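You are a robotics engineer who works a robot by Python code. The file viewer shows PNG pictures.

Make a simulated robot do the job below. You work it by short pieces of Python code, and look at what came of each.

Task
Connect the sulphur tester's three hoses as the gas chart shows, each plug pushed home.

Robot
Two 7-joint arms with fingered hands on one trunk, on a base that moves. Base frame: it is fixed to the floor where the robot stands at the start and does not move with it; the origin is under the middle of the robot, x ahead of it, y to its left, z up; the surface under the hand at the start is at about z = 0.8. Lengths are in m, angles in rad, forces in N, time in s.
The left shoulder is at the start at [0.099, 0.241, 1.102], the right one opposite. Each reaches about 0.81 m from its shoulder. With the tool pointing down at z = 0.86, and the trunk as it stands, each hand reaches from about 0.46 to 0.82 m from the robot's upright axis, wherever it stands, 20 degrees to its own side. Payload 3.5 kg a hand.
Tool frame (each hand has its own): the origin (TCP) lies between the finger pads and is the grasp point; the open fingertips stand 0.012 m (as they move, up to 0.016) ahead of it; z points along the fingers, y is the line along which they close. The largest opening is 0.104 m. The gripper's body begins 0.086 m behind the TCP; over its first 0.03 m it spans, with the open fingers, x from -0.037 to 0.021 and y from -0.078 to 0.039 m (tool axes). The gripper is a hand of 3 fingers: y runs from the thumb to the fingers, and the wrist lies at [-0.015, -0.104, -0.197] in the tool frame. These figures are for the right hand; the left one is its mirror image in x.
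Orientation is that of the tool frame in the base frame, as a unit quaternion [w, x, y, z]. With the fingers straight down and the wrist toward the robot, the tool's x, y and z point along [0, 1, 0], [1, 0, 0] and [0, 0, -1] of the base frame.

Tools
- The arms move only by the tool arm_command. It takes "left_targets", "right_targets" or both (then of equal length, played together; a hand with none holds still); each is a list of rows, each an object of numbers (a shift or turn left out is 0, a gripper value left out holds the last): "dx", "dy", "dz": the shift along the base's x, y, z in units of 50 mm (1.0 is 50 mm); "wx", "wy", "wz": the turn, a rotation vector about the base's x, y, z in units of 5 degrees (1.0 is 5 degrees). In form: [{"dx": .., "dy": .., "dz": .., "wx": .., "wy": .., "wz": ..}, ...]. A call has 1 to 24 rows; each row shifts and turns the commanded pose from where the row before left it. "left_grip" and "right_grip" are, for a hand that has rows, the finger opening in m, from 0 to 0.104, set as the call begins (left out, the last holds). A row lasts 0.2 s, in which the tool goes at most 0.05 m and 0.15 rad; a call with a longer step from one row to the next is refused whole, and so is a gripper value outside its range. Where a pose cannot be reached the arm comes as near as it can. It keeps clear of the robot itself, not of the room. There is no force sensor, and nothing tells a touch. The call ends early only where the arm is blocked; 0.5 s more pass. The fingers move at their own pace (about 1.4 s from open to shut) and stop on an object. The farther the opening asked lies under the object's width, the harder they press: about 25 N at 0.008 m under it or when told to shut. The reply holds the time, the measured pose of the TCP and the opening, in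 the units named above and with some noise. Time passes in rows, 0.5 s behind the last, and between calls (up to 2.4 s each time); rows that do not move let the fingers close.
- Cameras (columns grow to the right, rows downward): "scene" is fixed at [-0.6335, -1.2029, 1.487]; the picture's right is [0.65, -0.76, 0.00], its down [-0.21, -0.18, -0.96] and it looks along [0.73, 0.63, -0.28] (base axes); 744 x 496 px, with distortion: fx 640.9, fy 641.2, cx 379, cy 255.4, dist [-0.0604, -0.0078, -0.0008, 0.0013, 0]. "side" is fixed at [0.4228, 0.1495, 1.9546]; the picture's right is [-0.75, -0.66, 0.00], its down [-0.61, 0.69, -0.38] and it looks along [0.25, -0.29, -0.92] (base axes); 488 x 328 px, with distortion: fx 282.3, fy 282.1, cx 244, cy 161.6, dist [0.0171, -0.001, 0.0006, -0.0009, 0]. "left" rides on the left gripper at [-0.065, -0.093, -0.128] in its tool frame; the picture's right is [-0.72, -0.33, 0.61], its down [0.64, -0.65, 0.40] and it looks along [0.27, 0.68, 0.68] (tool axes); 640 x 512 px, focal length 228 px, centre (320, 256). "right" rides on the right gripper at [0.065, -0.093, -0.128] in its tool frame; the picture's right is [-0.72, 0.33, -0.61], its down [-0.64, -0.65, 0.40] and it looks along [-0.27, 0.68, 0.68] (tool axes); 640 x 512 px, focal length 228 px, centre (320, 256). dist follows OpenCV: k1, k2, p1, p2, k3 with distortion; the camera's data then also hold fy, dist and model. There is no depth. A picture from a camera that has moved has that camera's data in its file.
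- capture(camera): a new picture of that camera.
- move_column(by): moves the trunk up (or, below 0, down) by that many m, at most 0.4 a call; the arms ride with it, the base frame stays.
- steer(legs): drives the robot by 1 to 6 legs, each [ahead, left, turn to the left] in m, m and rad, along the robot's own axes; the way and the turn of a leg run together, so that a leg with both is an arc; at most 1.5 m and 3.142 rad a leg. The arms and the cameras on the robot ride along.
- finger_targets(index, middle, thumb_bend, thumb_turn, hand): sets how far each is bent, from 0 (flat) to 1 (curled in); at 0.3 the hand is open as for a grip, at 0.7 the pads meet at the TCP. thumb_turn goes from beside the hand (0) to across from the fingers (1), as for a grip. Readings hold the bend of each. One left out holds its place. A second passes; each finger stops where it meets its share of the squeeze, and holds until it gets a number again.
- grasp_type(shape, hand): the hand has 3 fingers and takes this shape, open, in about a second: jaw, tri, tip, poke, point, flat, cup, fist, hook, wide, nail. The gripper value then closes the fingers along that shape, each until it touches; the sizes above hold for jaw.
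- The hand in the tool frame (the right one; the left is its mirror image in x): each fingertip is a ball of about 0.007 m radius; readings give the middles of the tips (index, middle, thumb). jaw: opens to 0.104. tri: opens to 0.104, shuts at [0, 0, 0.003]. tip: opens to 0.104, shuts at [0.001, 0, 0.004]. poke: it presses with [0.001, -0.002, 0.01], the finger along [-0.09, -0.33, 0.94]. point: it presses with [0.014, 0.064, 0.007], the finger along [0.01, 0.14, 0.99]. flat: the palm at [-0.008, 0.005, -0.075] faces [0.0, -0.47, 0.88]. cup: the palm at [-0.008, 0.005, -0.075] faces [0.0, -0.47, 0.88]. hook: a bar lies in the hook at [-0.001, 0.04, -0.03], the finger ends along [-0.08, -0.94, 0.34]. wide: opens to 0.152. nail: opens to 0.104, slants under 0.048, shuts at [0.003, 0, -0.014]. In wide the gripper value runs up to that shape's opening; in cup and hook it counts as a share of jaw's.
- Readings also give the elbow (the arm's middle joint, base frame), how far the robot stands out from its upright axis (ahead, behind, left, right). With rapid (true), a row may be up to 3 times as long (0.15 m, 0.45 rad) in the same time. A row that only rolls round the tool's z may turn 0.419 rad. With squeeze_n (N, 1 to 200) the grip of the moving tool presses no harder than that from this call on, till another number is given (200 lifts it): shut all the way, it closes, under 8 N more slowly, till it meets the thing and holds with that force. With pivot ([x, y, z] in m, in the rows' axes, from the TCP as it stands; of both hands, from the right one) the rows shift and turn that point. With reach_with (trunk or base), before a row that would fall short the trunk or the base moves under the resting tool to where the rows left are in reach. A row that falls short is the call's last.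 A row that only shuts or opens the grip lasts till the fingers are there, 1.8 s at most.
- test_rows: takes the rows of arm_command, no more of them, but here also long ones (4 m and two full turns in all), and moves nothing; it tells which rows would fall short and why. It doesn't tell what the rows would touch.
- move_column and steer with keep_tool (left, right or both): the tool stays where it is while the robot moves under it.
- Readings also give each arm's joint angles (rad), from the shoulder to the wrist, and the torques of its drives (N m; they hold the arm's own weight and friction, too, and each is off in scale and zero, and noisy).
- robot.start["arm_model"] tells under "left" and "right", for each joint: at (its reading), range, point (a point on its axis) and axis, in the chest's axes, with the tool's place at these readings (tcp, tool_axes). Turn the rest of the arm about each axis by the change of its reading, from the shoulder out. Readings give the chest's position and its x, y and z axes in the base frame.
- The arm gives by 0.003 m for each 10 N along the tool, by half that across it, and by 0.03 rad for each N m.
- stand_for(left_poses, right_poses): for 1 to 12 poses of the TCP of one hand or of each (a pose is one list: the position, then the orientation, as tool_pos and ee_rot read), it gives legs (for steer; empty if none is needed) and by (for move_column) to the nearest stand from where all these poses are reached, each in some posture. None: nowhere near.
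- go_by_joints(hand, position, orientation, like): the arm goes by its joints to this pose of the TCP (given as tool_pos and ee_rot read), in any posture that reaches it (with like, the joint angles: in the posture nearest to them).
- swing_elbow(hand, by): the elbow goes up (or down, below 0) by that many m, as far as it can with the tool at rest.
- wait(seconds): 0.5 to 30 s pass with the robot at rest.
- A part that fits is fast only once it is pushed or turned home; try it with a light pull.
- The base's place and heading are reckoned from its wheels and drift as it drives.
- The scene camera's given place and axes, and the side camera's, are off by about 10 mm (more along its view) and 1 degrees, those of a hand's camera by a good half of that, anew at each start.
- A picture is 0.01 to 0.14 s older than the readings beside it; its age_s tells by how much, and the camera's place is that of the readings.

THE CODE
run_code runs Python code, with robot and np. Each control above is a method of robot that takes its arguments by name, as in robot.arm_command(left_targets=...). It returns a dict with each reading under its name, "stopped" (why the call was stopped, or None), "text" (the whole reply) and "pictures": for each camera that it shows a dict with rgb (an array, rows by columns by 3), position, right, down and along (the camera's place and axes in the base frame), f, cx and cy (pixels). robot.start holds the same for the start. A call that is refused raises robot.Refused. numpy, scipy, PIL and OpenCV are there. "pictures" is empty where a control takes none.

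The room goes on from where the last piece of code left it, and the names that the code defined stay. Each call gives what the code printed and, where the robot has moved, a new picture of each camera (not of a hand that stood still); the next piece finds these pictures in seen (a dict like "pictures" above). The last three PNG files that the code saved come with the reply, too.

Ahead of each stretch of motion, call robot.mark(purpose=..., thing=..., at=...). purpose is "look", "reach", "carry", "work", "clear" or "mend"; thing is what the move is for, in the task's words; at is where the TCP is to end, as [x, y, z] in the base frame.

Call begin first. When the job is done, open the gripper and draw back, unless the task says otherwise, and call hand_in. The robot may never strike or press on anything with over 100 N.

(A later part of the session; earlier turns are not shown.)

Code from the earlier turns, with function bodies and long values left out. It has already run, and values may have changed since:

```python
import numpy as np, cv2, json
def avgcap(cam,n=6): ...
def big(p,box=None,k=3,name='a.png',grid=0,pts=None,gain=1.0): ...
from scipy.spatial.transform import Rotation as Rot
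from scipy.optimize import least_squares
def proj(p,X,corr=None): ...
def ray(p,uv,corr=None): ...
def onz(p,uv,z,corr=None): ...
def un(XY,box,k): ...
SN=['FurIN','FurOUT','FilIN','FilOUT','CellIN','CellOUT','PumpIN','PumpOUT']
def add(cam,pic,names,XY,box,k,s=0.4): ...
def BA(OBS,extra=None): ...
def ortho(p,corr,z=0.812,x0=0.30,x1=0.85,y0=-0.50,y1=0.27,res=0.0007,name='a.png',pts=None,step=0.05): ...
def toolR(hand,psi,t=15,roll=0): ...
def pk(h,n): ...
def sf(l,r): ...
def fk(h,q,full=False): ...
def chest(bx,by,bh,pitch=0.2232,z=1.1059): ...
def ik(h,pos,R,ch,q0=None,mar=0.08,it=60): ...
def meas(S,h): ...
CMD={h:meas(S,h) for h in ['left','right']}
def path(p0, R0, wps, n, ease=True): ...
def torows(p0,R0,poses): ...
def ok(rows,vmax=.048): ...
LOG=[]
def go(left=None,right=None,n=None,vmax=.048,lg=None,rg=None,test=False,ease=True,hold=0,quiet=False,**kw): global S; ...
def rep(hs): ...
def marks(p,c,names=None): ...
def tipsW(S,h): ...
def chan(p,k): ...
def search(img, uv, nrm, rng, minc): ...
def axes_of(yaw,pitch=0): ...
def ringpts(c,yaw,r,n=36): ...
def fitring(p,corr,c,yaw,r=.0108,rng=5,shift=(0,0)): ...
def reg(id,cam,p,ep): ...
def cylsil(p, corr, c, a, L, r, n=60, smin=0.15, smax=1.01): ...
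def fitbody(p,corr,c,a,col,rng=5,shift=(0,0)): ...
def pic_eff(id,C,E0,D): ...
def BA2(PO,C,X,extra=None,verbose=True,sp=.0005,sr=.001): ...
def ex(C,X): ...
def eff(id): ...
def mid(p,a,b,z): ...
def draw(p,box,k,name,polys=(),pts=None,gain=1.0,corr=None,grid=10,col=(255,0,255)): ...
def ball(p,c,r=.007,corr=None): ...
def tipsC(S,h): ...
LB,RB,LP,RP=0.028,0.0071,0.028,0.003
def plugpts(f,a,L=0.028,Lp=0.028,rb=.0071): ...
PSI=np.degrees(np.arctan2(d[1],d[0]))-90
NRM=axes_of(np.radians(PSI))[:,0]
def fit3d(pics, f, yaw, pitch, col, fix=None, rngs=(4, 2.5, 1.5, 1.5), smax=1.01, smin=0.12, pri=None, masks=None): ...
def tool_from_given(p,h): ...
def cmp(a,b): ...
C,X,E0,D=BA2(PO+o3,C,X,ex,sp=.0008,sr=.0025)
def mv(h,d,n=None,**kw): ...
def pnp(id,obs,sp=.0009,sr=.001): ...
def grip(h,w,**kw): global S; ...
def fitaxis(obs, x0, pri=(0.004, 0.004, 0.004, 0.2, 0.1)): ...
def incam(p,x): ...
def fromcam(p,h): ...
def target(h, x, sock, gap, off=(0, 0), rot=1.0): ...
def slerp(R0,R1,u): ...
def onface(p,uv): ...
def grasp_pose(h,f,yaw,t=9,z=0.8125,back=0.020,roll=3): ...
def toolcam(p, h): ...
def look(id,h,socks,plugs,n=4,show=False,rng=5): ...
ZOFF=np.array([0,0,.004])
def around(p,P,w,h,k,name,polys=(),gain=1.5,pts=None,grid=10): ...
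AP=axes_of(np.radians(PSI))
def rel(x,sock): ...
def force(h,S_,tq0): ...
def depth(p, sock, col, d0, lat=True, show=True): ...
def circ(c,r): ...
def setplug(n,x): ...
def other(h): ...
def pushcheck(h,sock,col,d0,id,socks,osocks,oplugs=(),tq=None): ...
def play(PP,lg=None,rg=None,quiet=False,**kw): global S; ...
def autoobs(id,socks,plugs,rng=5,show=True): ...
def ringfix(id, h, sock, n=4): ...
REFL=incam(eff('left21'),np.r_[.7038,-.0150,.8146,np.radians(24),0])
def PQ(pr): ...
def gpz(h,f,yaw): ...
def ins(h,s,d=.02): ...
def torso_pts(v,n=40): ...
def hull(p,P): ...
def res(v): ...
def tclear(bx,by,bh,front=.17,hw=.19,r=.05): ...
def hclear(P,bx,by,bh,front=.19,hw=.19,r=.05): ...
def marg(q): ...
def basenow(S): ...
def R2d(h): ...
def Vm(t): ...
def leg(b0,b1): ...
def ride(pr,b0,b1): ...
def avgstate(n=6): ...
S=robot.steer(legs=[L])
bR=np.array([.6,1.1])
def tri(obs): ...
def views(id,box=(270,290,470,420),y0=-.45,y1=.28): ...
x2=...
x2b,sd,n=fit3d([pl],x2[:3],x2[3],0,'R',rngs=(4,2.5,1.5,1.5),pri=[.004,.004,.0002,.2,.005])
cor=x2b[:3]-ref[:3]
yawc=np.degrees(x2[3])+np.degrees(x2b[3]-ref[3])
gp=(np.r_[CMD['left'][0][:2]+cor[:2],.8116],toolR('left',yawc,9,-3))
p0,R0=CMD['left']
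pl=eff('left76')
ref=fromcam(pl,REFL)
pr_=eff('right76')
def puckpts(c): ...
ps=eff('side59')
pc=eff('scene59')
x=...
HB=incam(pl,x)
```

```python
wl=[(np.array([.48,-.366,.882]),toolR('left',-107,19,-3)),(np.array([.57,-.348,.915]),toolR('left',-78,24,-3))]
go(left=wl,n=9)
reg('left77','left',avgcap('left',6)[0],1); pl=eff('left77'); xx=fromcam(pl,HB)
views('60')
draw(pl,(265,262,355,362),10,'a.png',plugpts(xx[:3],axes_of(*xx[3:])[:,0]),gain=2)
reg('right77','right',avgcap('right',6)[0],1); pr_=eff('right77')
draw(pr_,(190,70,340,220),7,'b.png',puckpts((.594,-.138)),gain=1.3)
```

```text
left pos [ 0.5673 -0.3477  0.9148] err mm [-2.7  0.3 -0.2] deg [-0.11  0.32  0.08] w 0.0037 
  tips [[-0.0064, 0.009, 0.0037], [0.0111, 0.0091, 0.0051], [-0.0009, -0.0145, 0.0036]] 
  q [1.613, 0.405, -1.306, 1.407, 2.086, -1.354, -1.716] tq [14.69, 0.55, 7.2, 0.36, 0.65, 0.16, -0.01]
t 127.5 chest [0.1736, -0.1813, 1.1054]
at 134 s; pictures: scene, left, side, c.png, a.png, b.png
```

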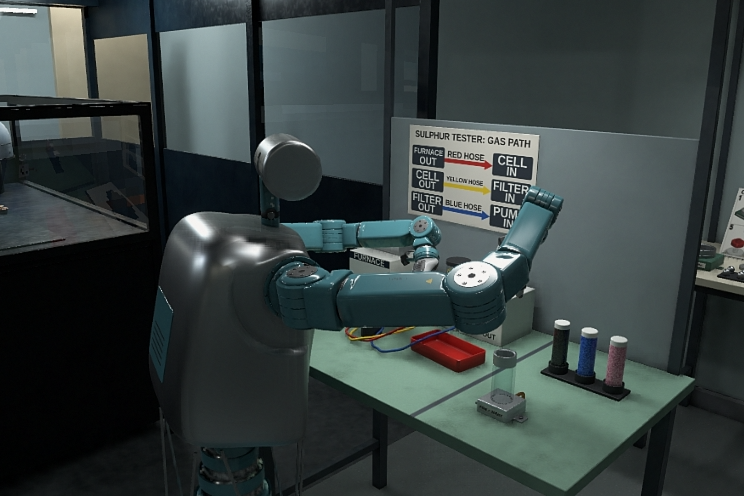

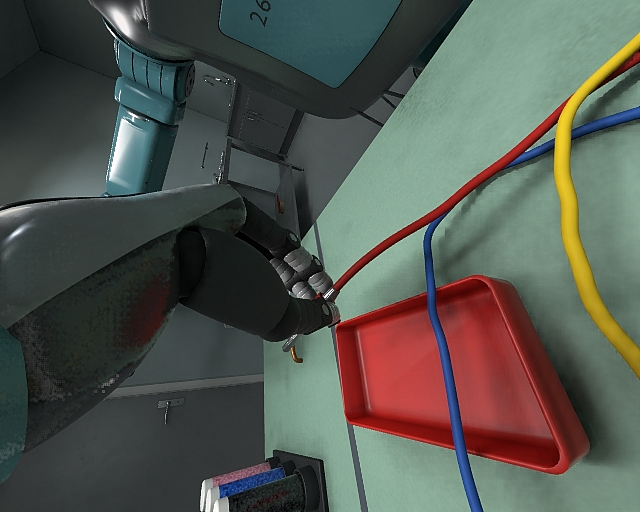

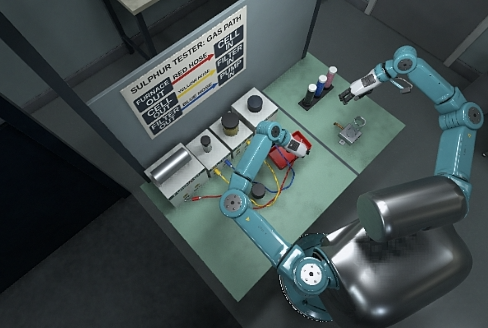

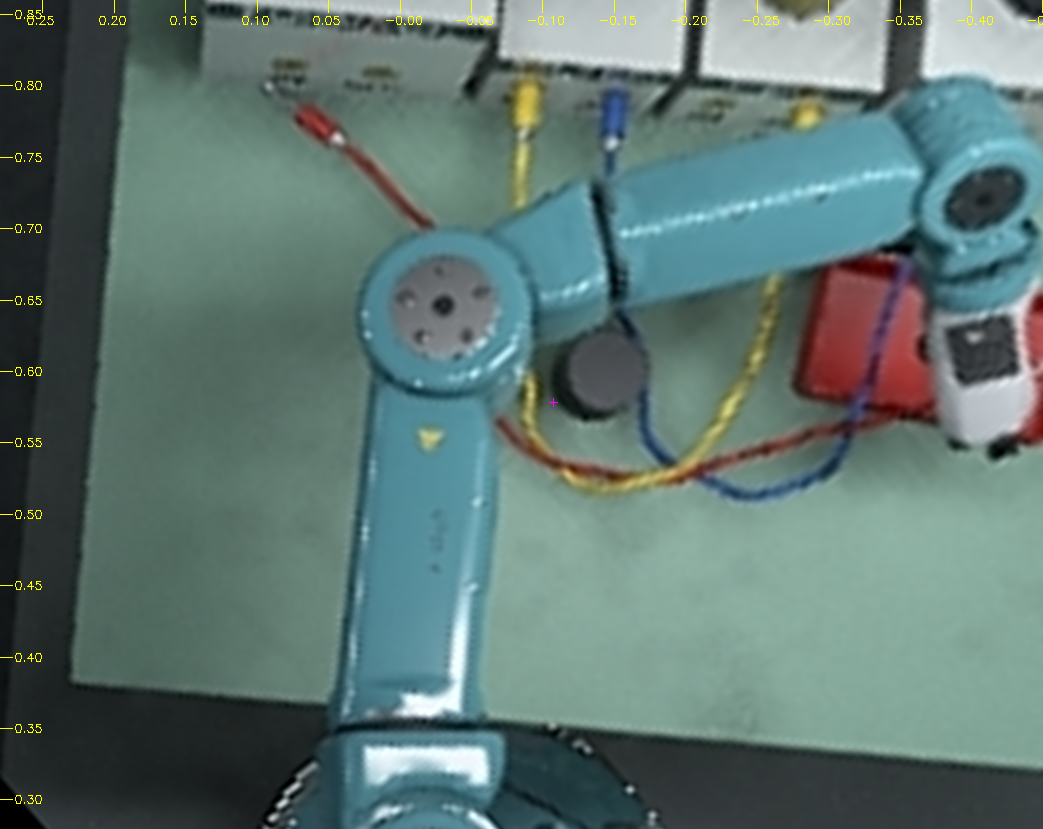

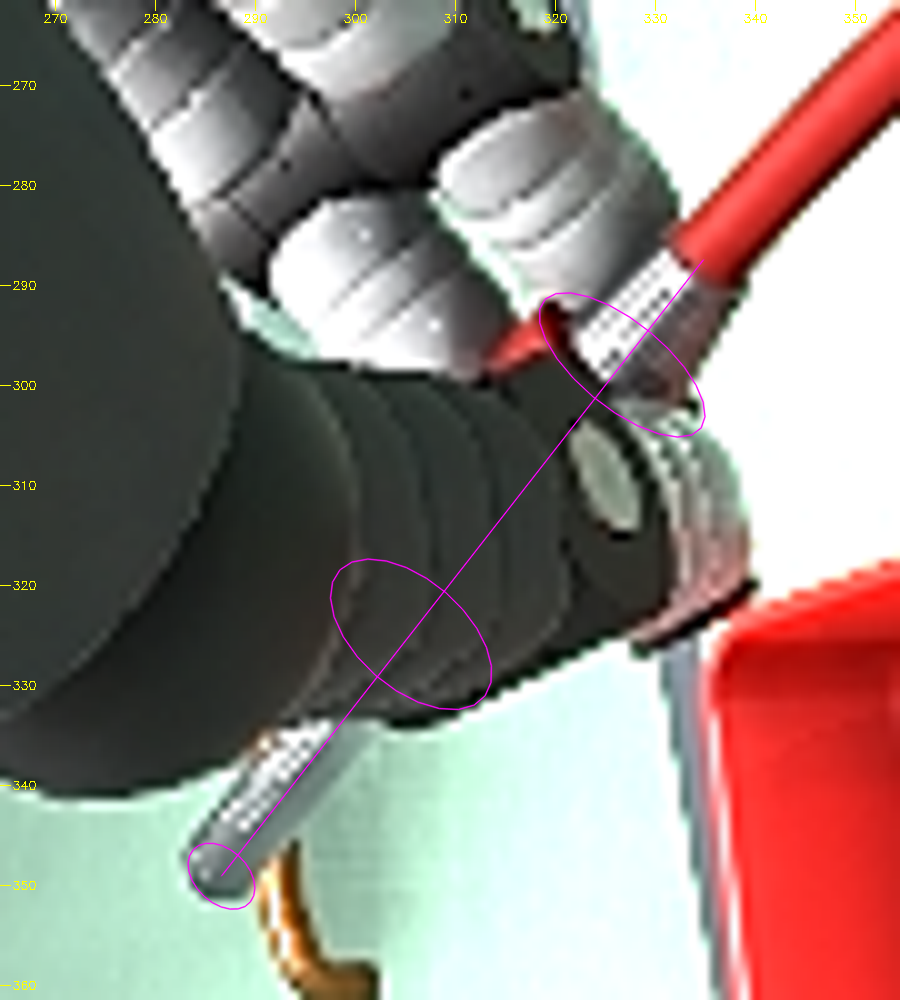

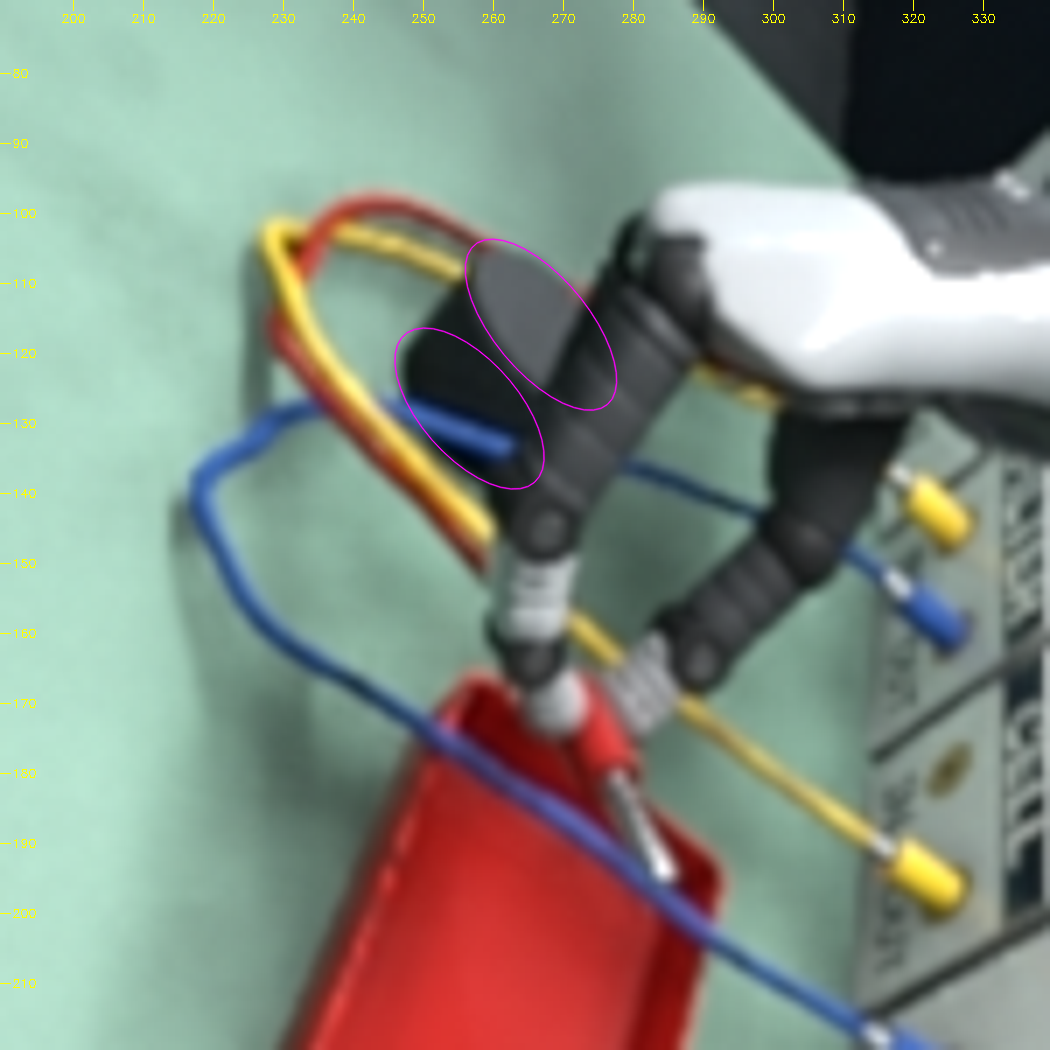

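```python
OBS=[('left73','FurIN',(197.1,376.1)),('left73','CellIN',(242.4,153.4)),('left73','PumpOUT',(260.6,59.1)),('left70','CellIN',(346.1,326.7)),('right73','FurIN',(327.1,111.6)),('right73','FurOUT',(326.4,123.8)),('right73','CellIN',(325.2,179.6)),('right73','PumpOUT',(323.3,246.6))]
XO={k:np.array(v).copy() for k,v in X.items()}; PSI_O=PSI
ctr=np.array([.10,-.15,0])
def xf(P,v): return Rot.from_euler('z',v[2]).as_matrix()@(P-ctr)+ctr+[v[0],v[1],0]
ids=['left73','left70','right73']
def f(v):
    r=[]
    for id,s,uv in OBS:
        k=ids.index(id); p=pic_eff(id,C,E0,{id:v[3+6*k:9+6*k]}); r.append((proj(p,xf(XO[s],v))-uv)/.25)
    return np.r_[np.concatenate(r),v[:3]/[.002,.002,.008],v[3:]/np.tile([.0009]*3+[.001]*3,3)]
s=least_squares(f,np.zeros(21),x_scale=.001); V=s.x[:3]; print(V*[1e3,1e3,57.3],s.fun[:16].round(1),(s.x[3:]*1e3).round(1))
for k in SN: X[k]=xf(XO[k],V)
PSI=PSI_O+np.degrees(V[2]); Rz=Rot.from_euler('z',V[2]).as_matrix(); NRM=Rz@NRM; AP=Rz@AP
print(SN,PSI,NRM,X['CellIN'],X['FurOUT'])
tg=target('left',xx,'CellIN',.012); print(tg[0],np.degrees(np.arctan2(tg[1][1,0],tg[1][0,0])),np.degrees(np.arcsin(tg[1][2,0])))
```

```text
[-0.4079 -0.4096 -0.3621] [-0.   0.2 -1.3 -1.1  1.6  0.7 -0.9  0.6 -0.6  0.   0.9 -0.6 -0.4  0.4 -0.2 -0.3] [-0.6 -0.2  0.4  0.8 -0.2 -0.3  1.2 -0.1  1.7 -0.5 -0.8  0.3 -0.6  0.4 -0.   0.3  0.2  0.5]
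['FurIN', 'FurOUT', 'FilIN', 'FilOUT', 'CellIN', 'CellOUT', 'PumpIN', 'PumpOUT'] -5.492502201360091 [ 0.9954 -0.0957  0.    ] [ 0.7732 -0.2132  0.8562] [0.7948 0.0156 0.8563]
[ 0.7091 -0.2077  0.8555] -10.985388952313507 11.085012855748728
at 134 s; pictures: none, as the robot has not moved
```

```python
wl=[(np.array([.645,-.29,.912]),toolR('left',-46,22,-3)),(np.array([.688,-.228,.884]),toolR('left',-20,15,-3)),tg]
robot.mark(purpose='carry',thing='red hose, plug to CELL IN',at=[float(v) for v in tg[0]])
go(left=wl,n=12)
pl=look('left78','left',['FurOUT','CellIN','PumpOUT','FurIN'],[],n=4,show=True); xx=fromcam(pl,HB); rel(xx,'CellIN')
pr_=look('right78','right',['FurOUT','CellIN','PumpOUT','FurIN'],[],n=4,show=True)
pp=plugpts(xx[:3],axes_of(*xx[3:])[:,0])
draw(pl,(245,270,355,390),8,'a.png',pp,pts=[X['CellIN']],gain=2)
around(pr_,X['CellIN']-NRM*.03,30,26,17,'b.png',pp,pts=[X['CellIN']],gain=1.3)
reg('side61','side',avgcap('side',4)[0],1); ortho(eff('side61'),None,z=.8147,x0=.40,x1=.86,y0=-.45,y1=.22,res=.0007,name='c.png',pts=[(.578,-.1077)])
```

```text
left pos [ 0.7073 -0.2072  0.8554] err mm [-1.8  0.5 -0.1] deg [ 0.01 -0.08  0.13] w 0.0037 
  tips [[-0.0064, 0.009, 0.0037], [0.0111, 0.0091, 0.0051], [-0.0009, -0.0145, 0.0036]] 
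  q [1.538, 0.895, -1.4, 1.611, 1.789, -0.887, -0.864] tq [12.78, 1.68, 7.59, 0.28, 0.23, 0.46, 0.0]
t 136.8 chest [0.1726, -0.1807, 1.1066]
  left78 CellIN [277.4 356. ] 0.94 0.18 [-0.9 -0.7]
 pnp left78 [ 0.   0.6 -0.7  0.2  0.1  0.1] rms 0.07
  tool-by-camera minus cmd (array([-2.4,  0.5,  0.8]), array([ 0.2 , -0.08,  0.11]))
tip rel socket (in,left,up) mm [-13.5   3.6   0.2] yaw,pitch err [0.2 0.2]
  right78 CellIN [325.2 179.6] 1.00 0.12 [0.4 0.2]
  right78 PumpOUT [323.3 246.6] 1.00 0.15 [0.4 0.4]
  right78 FurIN [327.1 111.5] 1.00 0.32 [0.4 0.2]
 pnp right78 [-0.5  0.6 -0.3 -0.   0.3  0.4] rms 0.19
  tool-by-camera minus cmd (array([ 0.3,  1.3, -1.8]), array([0.05, 0.12, 0.04]))
at 137 s; pictures: scene, left, side, a.png, b.png, c.png
```

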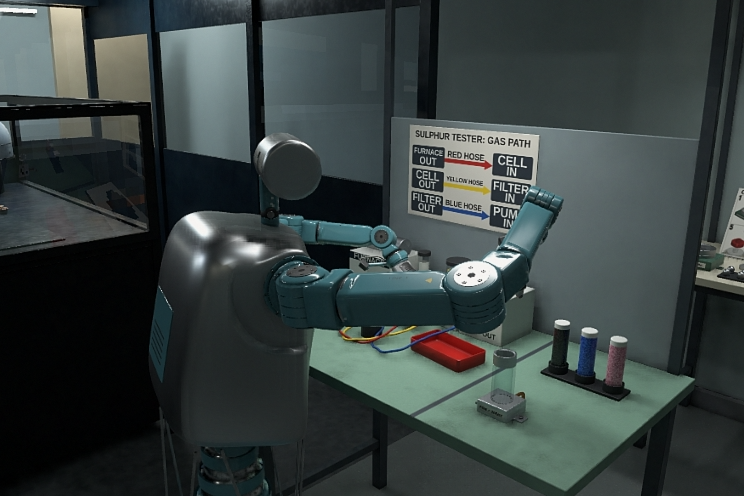

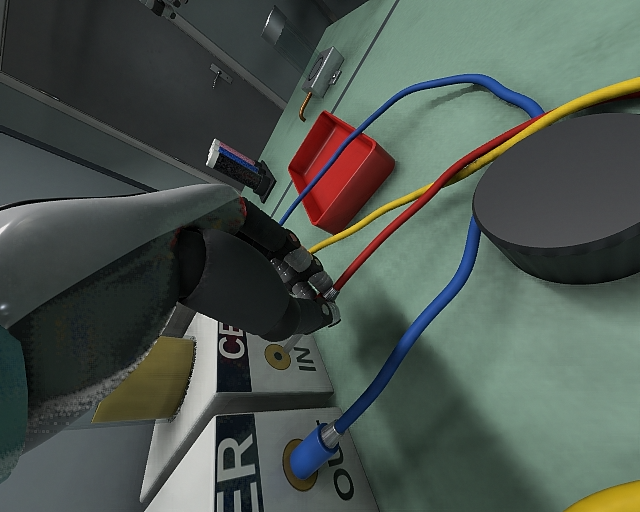

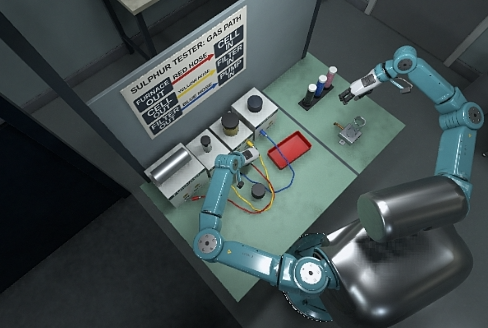

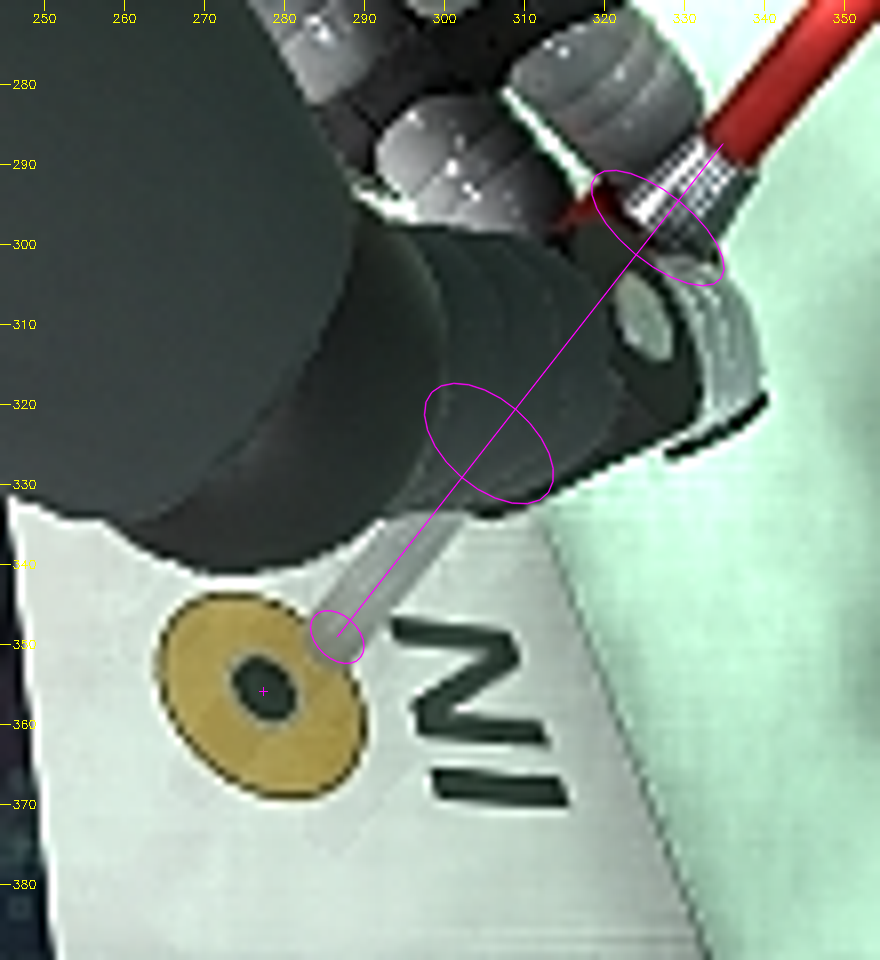

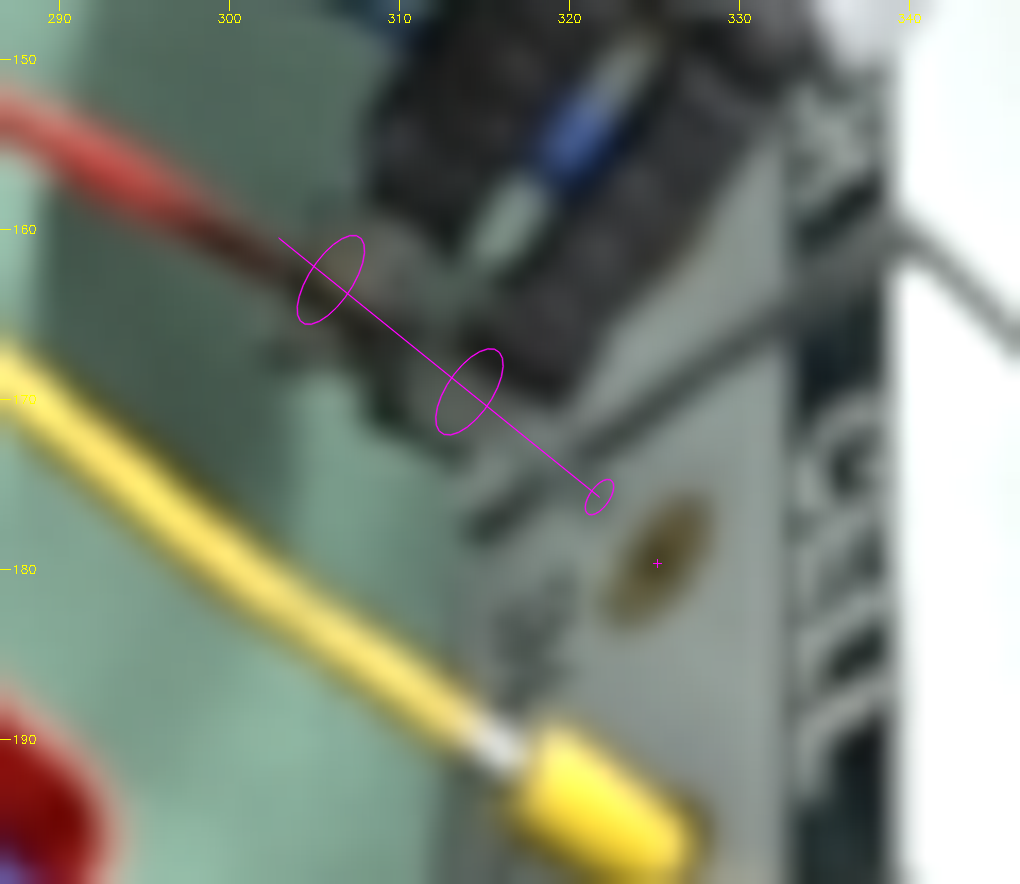

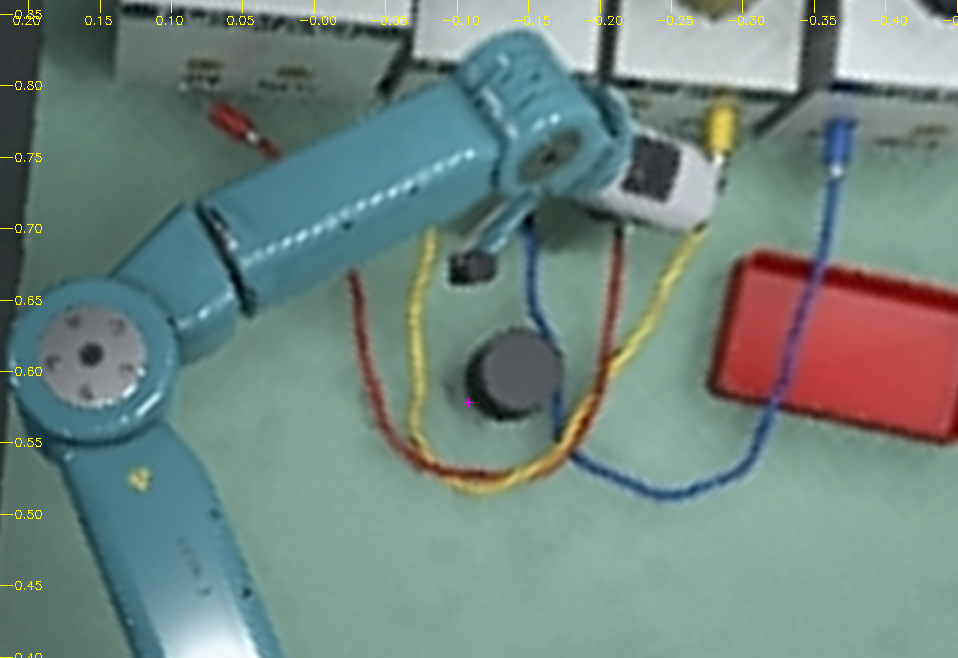

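```python
Pt,Rt=toolcam(pl,'left'); a=axes_of(*xx[3:])[:,0]
print('axis in tool',[(Rt.T@(xx[:3]+a*s-ZOFF-Pt)*1000).round(1) for s in (LP,0,-.0135,-.0246,-.031)])
tg=target('left',xx,'CellIN',.003,rot=.8)
robot.mark(purpose='work',thing='red hose, push plug into CELL IN',at=[float(v) for v in X['CellIN']-NRM*.022])
go(left=[tg],n=2)
TQ=np.array(S['left_joint torques'])
pl=look('left79','left',['CellIN'],[],n=4,show=True); xx=fromcam(pl,HB); rel(xx,'CellIN')
pp=plugpts(xx[:3],axes_of(*xx[3:])[:,0])
draw(pl,(260,322,315,377),17,'a.png',pp,pts=[X['CellIN']],gain=1.7)
big(pl,(260,322,315,377),17,'b.png',grid=10,gain=1.7)
```

```text
axis in tool [array([ 50.8, -10.1,  13.2]), array([23.4, -7. ,  8.2]), array([10.2, -5.4,  5.7]), array([-0.6, -4.2,  3.7]), array([-6.9, -3.5,  2.6])]
left pos [ 0.7197 -0.2132  0.8552] err mm [ 0.4 -1.  -0.2] deg [-0.2  -0.01  0.13] w 0.0037 
  tips [[-0.0064, 0.009, 0.0037], [0.0111, 0.0091, 0.0051], [-0.0009, -0.0145, 0.0036]] 
  q [1.534, 0.86, -1.384, 1.543, 1.815, -0.906, -0.908] tq [12.64, 1.69, 7.73, 0.33, 0.27, 0.57, 0.01]
t 137.5 chest [0.1727, -0.1808, 1.1066]
  left79 CellIN [285. 352.] 0.92 0.32 [-0.4  1.8]
 pnp left79 [-0.8 -0.7 -0.1 -0.1  0.1 -0.2] rms 0.33
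  tool-by-camera minus cmd (array([-1.8, -0.4,  0.9]), array([-0.12,  0.23,  0.14]))
tip rel socket (in,left,up) mm [-2.3 -0.8 -0.2] yaw,pitch err [ 0.1 -0.2]
at 138 s; pictures: scene, left, side, a.png, b.png
```

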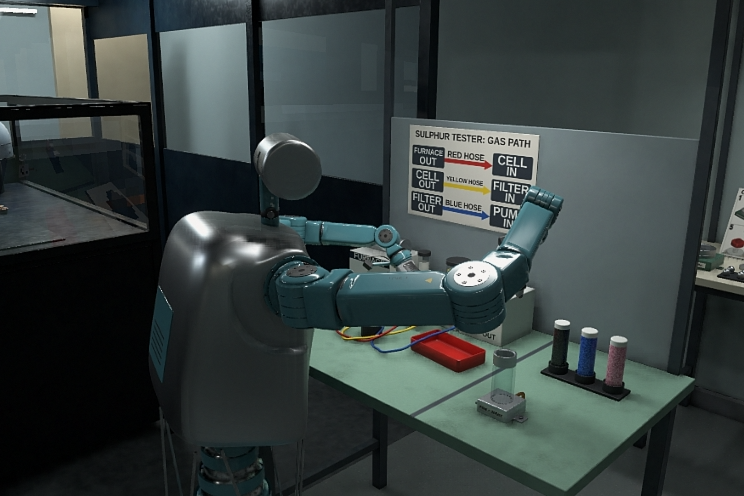

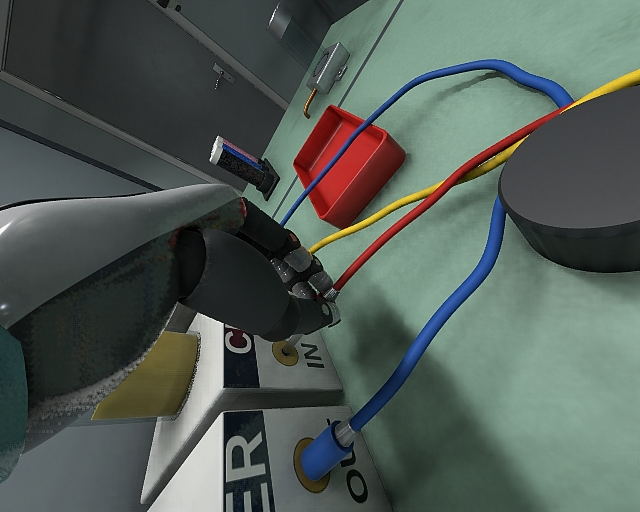

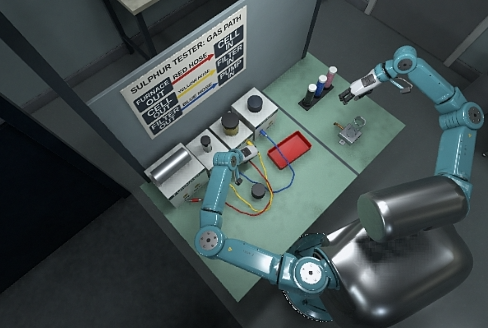

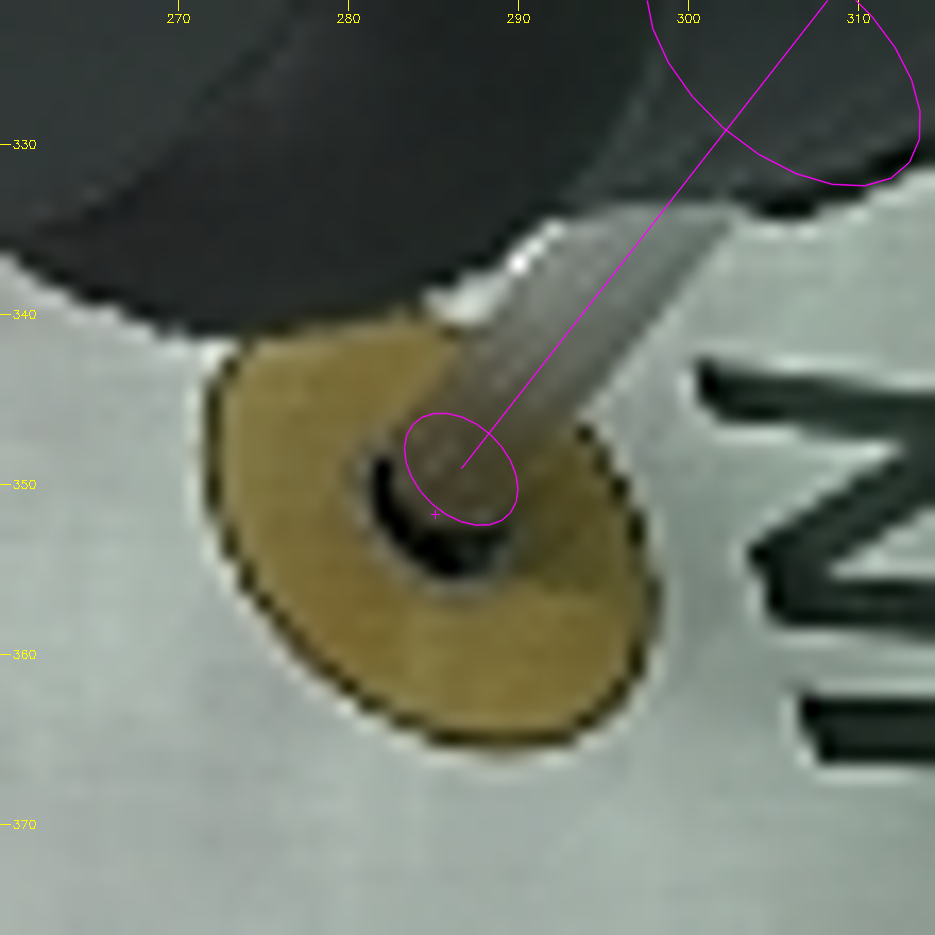

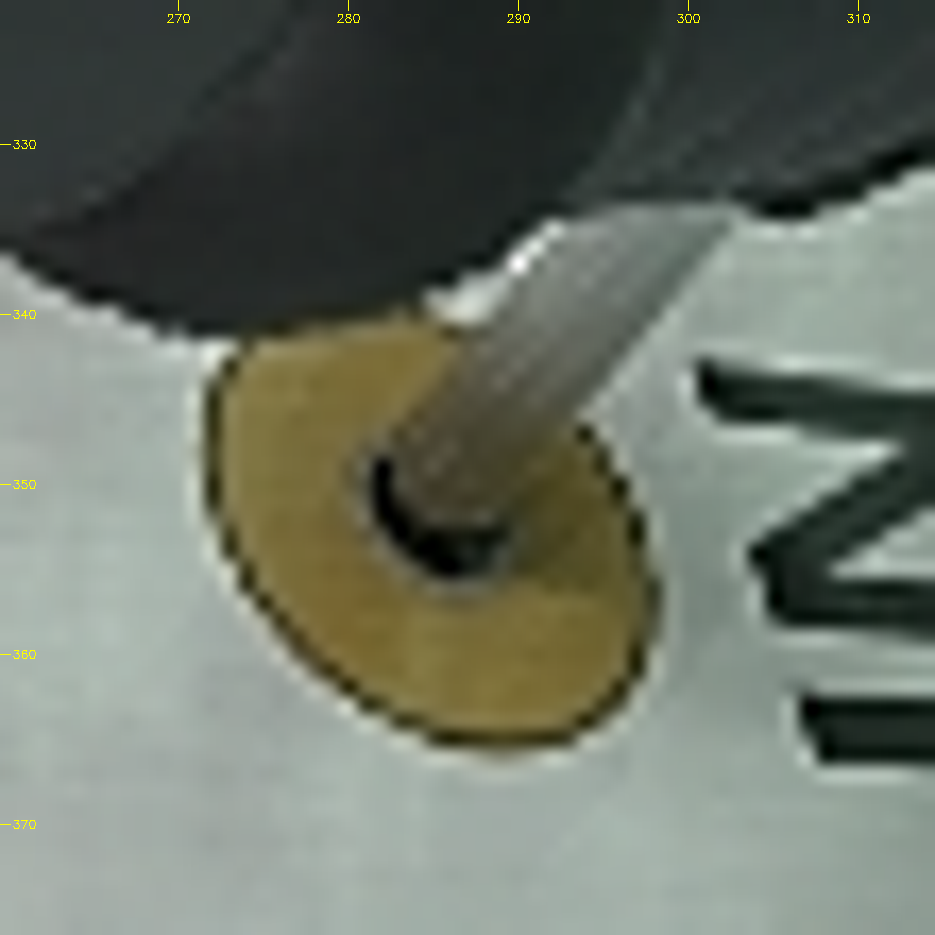

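```python
mv('left',NRM*.009+AP[:,1]*.0008+[0,0,.0004],2); force('left',S,TQ)
pl=look('left80','left',['CellIN'],[],n=4,show=True); xx=fromcam(pl,HB); rel(xx,'CellIN')
pp=plugpts(xx[:3],axes_of(*xx[3:])[:,0])
draw(pl,(265,275,350,370),10,'a.png',pp,pts=[X['CellIN']],gain=1.7)
```

```text
left pos [ 0.7262 -0.2126  0.855 ] err mm [-2.1 -0.4 -0.8] deg [-0.2  -0.01  0.13] w 0.0037 
  tips [[-0.0064, 0.009, 0.0037], [0.0104, 0.0082, 0.0057], [-0.0009, -0.0145, 0.0036]] 
  q [1.532, 0.845, -1.375, 1.497, 1.831, -0.92, -0.939] tq [12.67, 1.64, 7.61, 0.3, 0.3, 0.61, 0.01]
t 138.3 chest [0.1726, -0.1807, 1.1066]
 force on world (in,left,up) N [ 0.1 -0.2 -0.2]
  left80 CellIN [290.4 344.2] 0.69 0.22 [-0.   0.2]
 pnp left80 [-0.1 -0.1  0.  -0.   0.  -0. ] rms 0.04
  tool-by-camera minus cmd (array([-2.4, -0.7,  0.3]), array([-0.16,  0.2 ,  0.15]))
tip rel socket (in,left,up) mm [ 6.2 -0.3 -0.4] yaw,pitch err [ 0.1 -0.2]
at 138 s; pictures: scene, left, side, a.png
```

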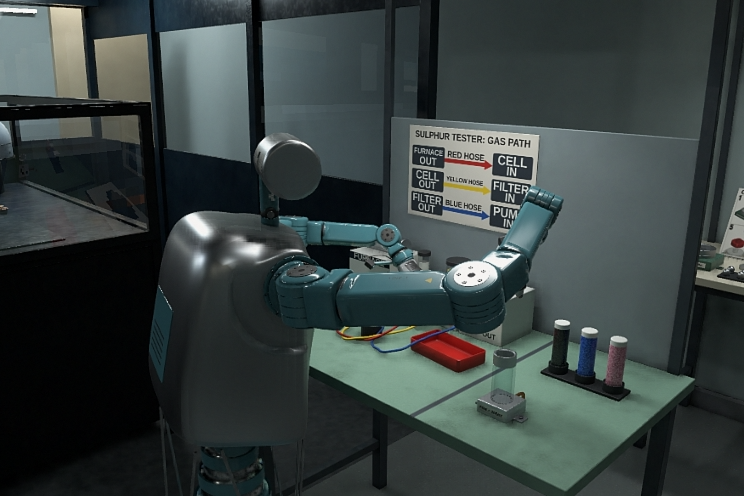

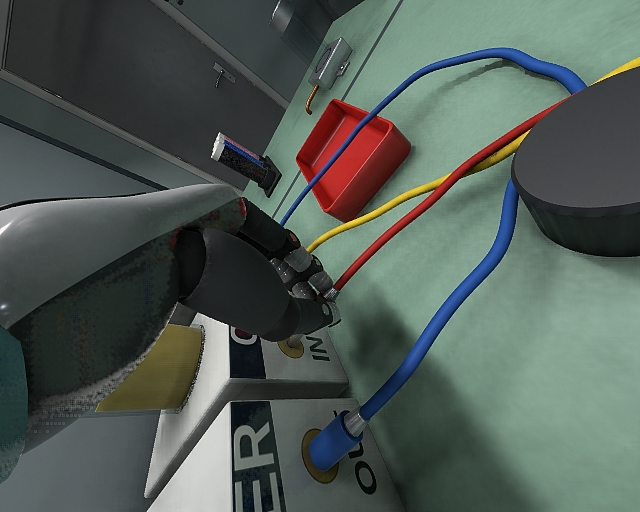

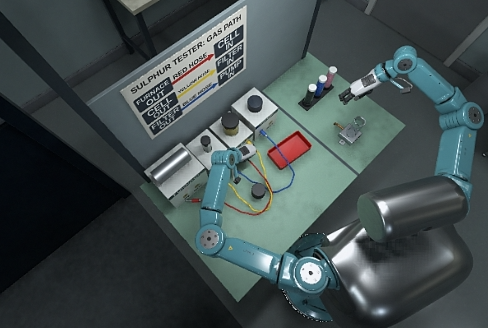

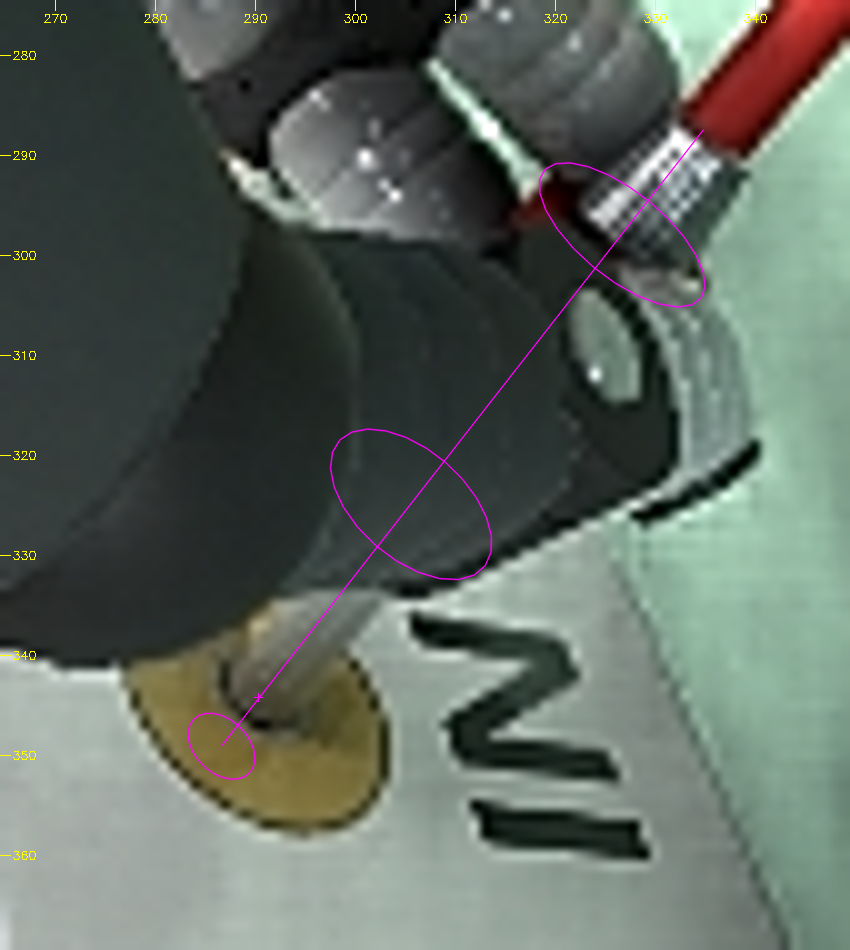

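```python
def pc2(id,sock,d0,socks,col='R'):
    F=force('left',S,TQ)
    p=look(id,'left',socks,[],n=4); xx=fromcam(p,HB); rel(xx,sock); d=depth(p,sock,col,d0); pp=plugpts(X[sock]+NRM*(d+.0008-LP),NRM)
    draw(p,(275,262,365,352),10,'a.png',pp,gain=2); return p,F,d
mv('left',NRM*.0085+[0,0,.0003],2); pl,F,d=pc2('left81','CellIN',.013,['PumpOUT'])
if abs(F@AP[:,1])<2.5 and F@NRM<7:
    mv('left',NRM*.018+AP[:,1]*.0007+[0,0,-.0005],4,squeeze_n=13); pl,F,d=pc2('left82','CellIN',.022,['PumpOUT'])
```

```text
left pos [ 0.7296 -0.2136  0.8558] err mm [-7.2 -0.6 -0.3] deg [-0.14  0.44 -0.  ] w 0.0025 
  tips [[-0.006, 0.0086, 0.0032], [0.0104, 0.0082, 0.0057], [-0.0026, -0.0136, 0.004]] 
  q [1.534, 0.826, -1.367, 1.459, 1.847, -0.942, -0.963] tq [15.0, 4.06, 8.52, -2.95, -1.27, 1.95, -0.42]
t 139.2 chest [0.1715, -0.1801, 1.1066]
 force on world (in,left,up) N [ 9.9  0.6 -0.8]
Traceback (most recent call last):
  File "code108", line 4, in pc2
    p=look(id,'left',socks,[],n=4); xx=fromcam(p,HB); rel(xx,sock); d=depth(p,sock,col,d0); pp=plugpts(X[sock]+NRM*(d+.0008-LP),NRM)
  File "code24", line 16, in look
    reg(id,h,avgcap(h,n)[0],1); D.pop(id,None); o=autoobs(id,socks,plugs,show=show,rng=rng); p=pnp(id,o); print('  tool-by-camera minus cmd',cmp(toolcam(p,h),CMD[h])); return p
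                                                                                               ~~~^^^^^^
  File "code19", line 5, in pnp
    s=least_squares(f,np.zeros(6),x_scale=.001,loss='soft_l1',f_scale=2.5); D[id]=s.x
  File "code19", line 4, in f
    p=pic_eff(id,C,E0,{id:v}); return np.r_[np.concatenate([(proj(p,X[o[1]])-o[2])/o[3] for o in obs]),v/np.array([sp]*3+[sr]*3)]
                                            ~~~~~~~~~~~~~~^^^^^^^^^^^^^^^^^^^^^^^^^^^^^^^^^^^^^^^^^^^^
ValueError: need at least one array to concatenate
at 139 s; pictures: scene, left, side
```

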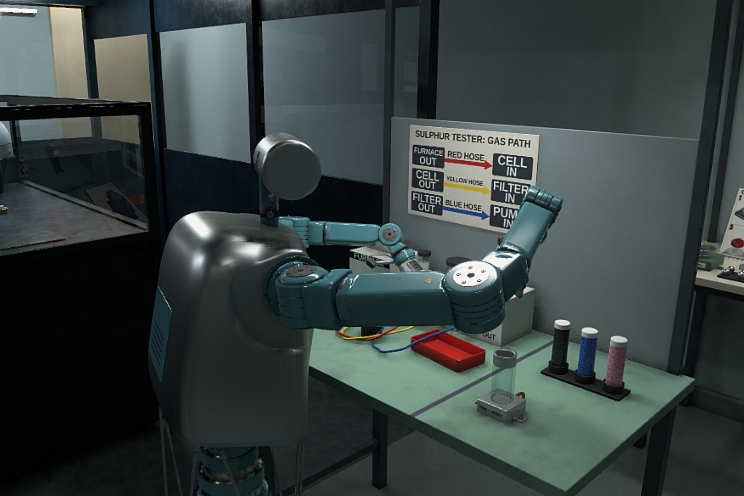

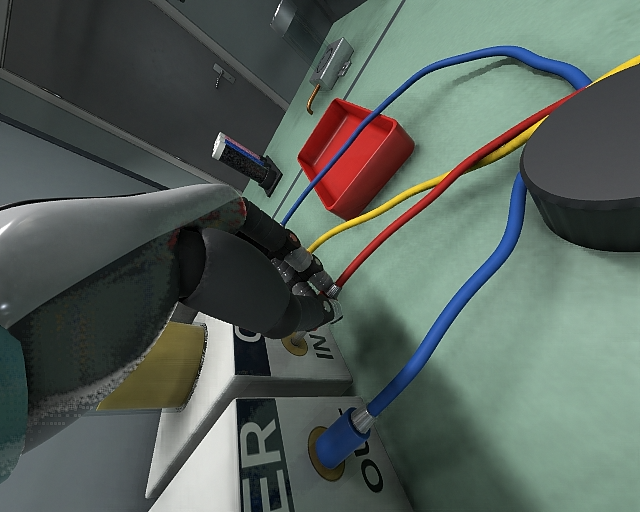

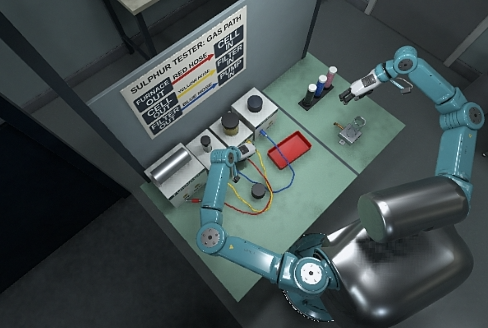

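```python
pl=look('left81','left',['CellIN'],[],n=4,show=True); xx=fromcam(pl,HB); rel(xx,'CellIN'); d=depth(pl,'CellIN','R',.008)
pp=plugpts(X['CellIN']+NRM*(d+.0008-LP),NRM)
draw(pl,(265,275,350,370),10,'a.png',pp,pts=[X['CellIN']],gain=1.7)
p80=eff('left80'); d80=depth(p80,'CellIN','R',.006); draw(p80,(265,275,350,370),10,'b.png',plugpts(X['CellIN']+NRM*(d80+.0008-LP),NRM),pts=[X['CellIN']],gain=1.7)
# earlier pushes for comparison
for i,(c,s) in enumerate(LOG):
    if 'left' in c and s['left_width']<.012 and c['left'][0][0]>.715 and c['left'][0][2]<.86:
        print(i,s['clock'],c['left'][0].round(4),((np.array(s['left_tool_pos'])-c['left'][0])*1e3).round(1),s['left_joint torques'],s['left_fingertips'])
```

```text
left81 CellIN [294.3 342.1] 0.72 0.39 [0.3 0.8]
 pnp left81 [-0.2 -0.4  0.2 -0.1  0.  -0.1] rms 0.16
  tool-by-camera minus cmd (array([-7. , -1. ,  1.2]), array([-0.03,  0.61, -0.16]))
tip rel socket (in,left,up) mm [10.1 -1.4  0.4] yaw,pitch err [-0.2 -0.6]
 depth mm 7.2 lat -2.5 score 38.6
 depth mm 4.8 lat 0.0 score 38.9
20 43.1 [ 0.7165 -0.1362  0.8563] [-1.3 -0.1 -1.3] [14.14, 1.74, 7.29, 1.09, 0.42, 0.43, 0.07] [[-0.0059, 0.0088, 0.005], [0.0103, 0.01, 0.0039], [0.0008, -0.0125, 0.0026]]
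21 43.8 [ 0.7258 -0.1355  0.8568] [-0.3  0.4 -0.8] [14.31, 0.46, 7.36, 0.8, 0.53, 0.27, -0.02] [[-0.0059, 0.0088, 0.005], [0.0103, 0.01, 0.0039], [0.0008, -0.0125, 0.0026]]
22 44.8 [ 0.7417 -0.1369  0.8562] [-3.9  0.3 -0.3] [16.24, 1.86, 8.09, -0.78, -0.49, 1.48, -0.29] [[-0.0058, 0.0092, 0.0051], [0.0103, 0.01, 0.0039], [-0.0005, -0.0131, 0.0015]]
23 45.7 [ 0.7537 -0.138   0.8542] [-8.9 -1.   1.3] [17.79, 2.71, 8.54, -2.91, -2.12, 3.55, -0.76] [[-0.0073, 0.0082, 0.0054], [0.0109, 0.0095, 0.004], [-0.0018, -0.0132, 0.0026]]
24 46.8 [ 0.7598 -0.1373  0.8554] [-5.5 -0.6  1.4] [16.24, 2.85, 7.8, -1.78, -1.58, 2.64, -0.49] [[-0.0073, 0.0082, 0.0054], [0.0124, 0.0105, 0.004], [-0.0018, -0.0132, 0.0026]]
25 47.8 [ 0.7687 -0.1378  0.8557] [-9.7 -0.8  0.6] [19.03, 3.96, 9.17, -3.94, -2.64, 4.34, -0.85] [[-0.0077, 0.0092, 0.006], [0.0124, 0.0105, 0.004], [-0.0029, -0.0124, 0.0025]]
26 48.8 [ 0.7533 -0.1364  0.8562] [ 0.9 -2.2  1.5] [13.14, 1.51, 5.85, 1.51, 0.86, -0.58, 0.2] [[-0.0053, 0.0075, 0.0054], [0.0124, 0.0105, 0.004], [0.0007, -0.0124, 0.0033]]
40 76.7 [ 0.719  -0.0781  0.8563] [-0.1  0.3 -1.9] [13.54, 1.57, 7.16, 0.76, 0.44, 0.46, 0.0] [[-0.006, 0.0053, 0.0041], [0.0115, 0.009, 0.0039], [0.0003, -0.0151, 0.0035]]
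41 79.7 [ 0.7278 -0.0784  0.8568] [ 0.6  0.9 -1.1] [14.1, 1.48, 7.08, 0.35, 0.5, 0.25, 0.01] [[-0.006, 0.0053, 0.0041], [0.0115, 0.009, 0.0039], [0.0003, -0.0151, 0.0035]]
42 80.7 [ 0.7453 -0.0799  0.8564] [-1.3  2.2 -1.2] [14.95, 1.87, 7.69, 0.03, -0.08, 0.95, -0.22] [[-0.0055, 0.0058, 0.0048], [0.0115, 0.009, 0.0039], [0.0006, -0.0148, 0.0027]]
43 81.8 [ 0.7643 -0.0809  0.856 ] [-5.1  0.8  1.6] [16.71, 1.95, 8.28, -1.84, -1.41, 3.2, -0.54] [[-0.0067, 0.0067, 0.0047], [0.0112, 0.0076, 0.0046], [-0.0016, -0.0144, 0.0038]]
44 82.7 [ 0.7728 -0.0811  0.8563] [-9.9 -0.   1.1] [19.2, 2.76, 9.9, -3.43, -2.61, 5.09, -1.04] [[-0.0067, 0.0067, 0.0047], [0.0112, 0.0076, 0.0046], [-0.0016, -0.0144, 0.0038]]
45 83.7 [ 0.7573 -0.0807  0.8563] [2.9 1.5 1.4] [12.02, 1.1, 5.98, 1.64, 0.93, -0.5, 0.22] [[-0.006, 0.0059, 0.0053], [0.0112, 0.0076, 0.0046], [0.0001, -0.0148, 0.0042]]
62 137.5 [ 0.7193 -0.2122  0.8554] [ 0.4 -1.  -0.2] [12.64, 1.69, 7.73, 0.33, 0.27, 0.57, 0.01] [[-0.0064, 0.009, 0.0037], [0.0111, 0.0091, 0.0051], [-0.0009, -0.0145, 0.0036]]
63 138.3 [ 0.7283 -0.2122  0.8558] [-2.1 -0.4 -0.8] [12.67, 1.64, 7.61, 0.3, 0.3, 0.61, 0.01] [[-0.0064, 0.009, 0.0037], [0.0104, 0.0082, 0.0057], [-0.0009, -0.0145, 0.0036]]
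64 139.2 [ 0.7368 -0.213   0.8561] [-7.2 -0.6 -0.3] [15.0, 4.06, 8.52, -2.95, -1.27, 1.95, -0.42] [[-0.006, 0.0086, 0.0032], [0.0104, 0.0082, 0.0057], [-0.0026, -0.0136, 0.004]]
at 139 s; pictures: a.png, b.png
```

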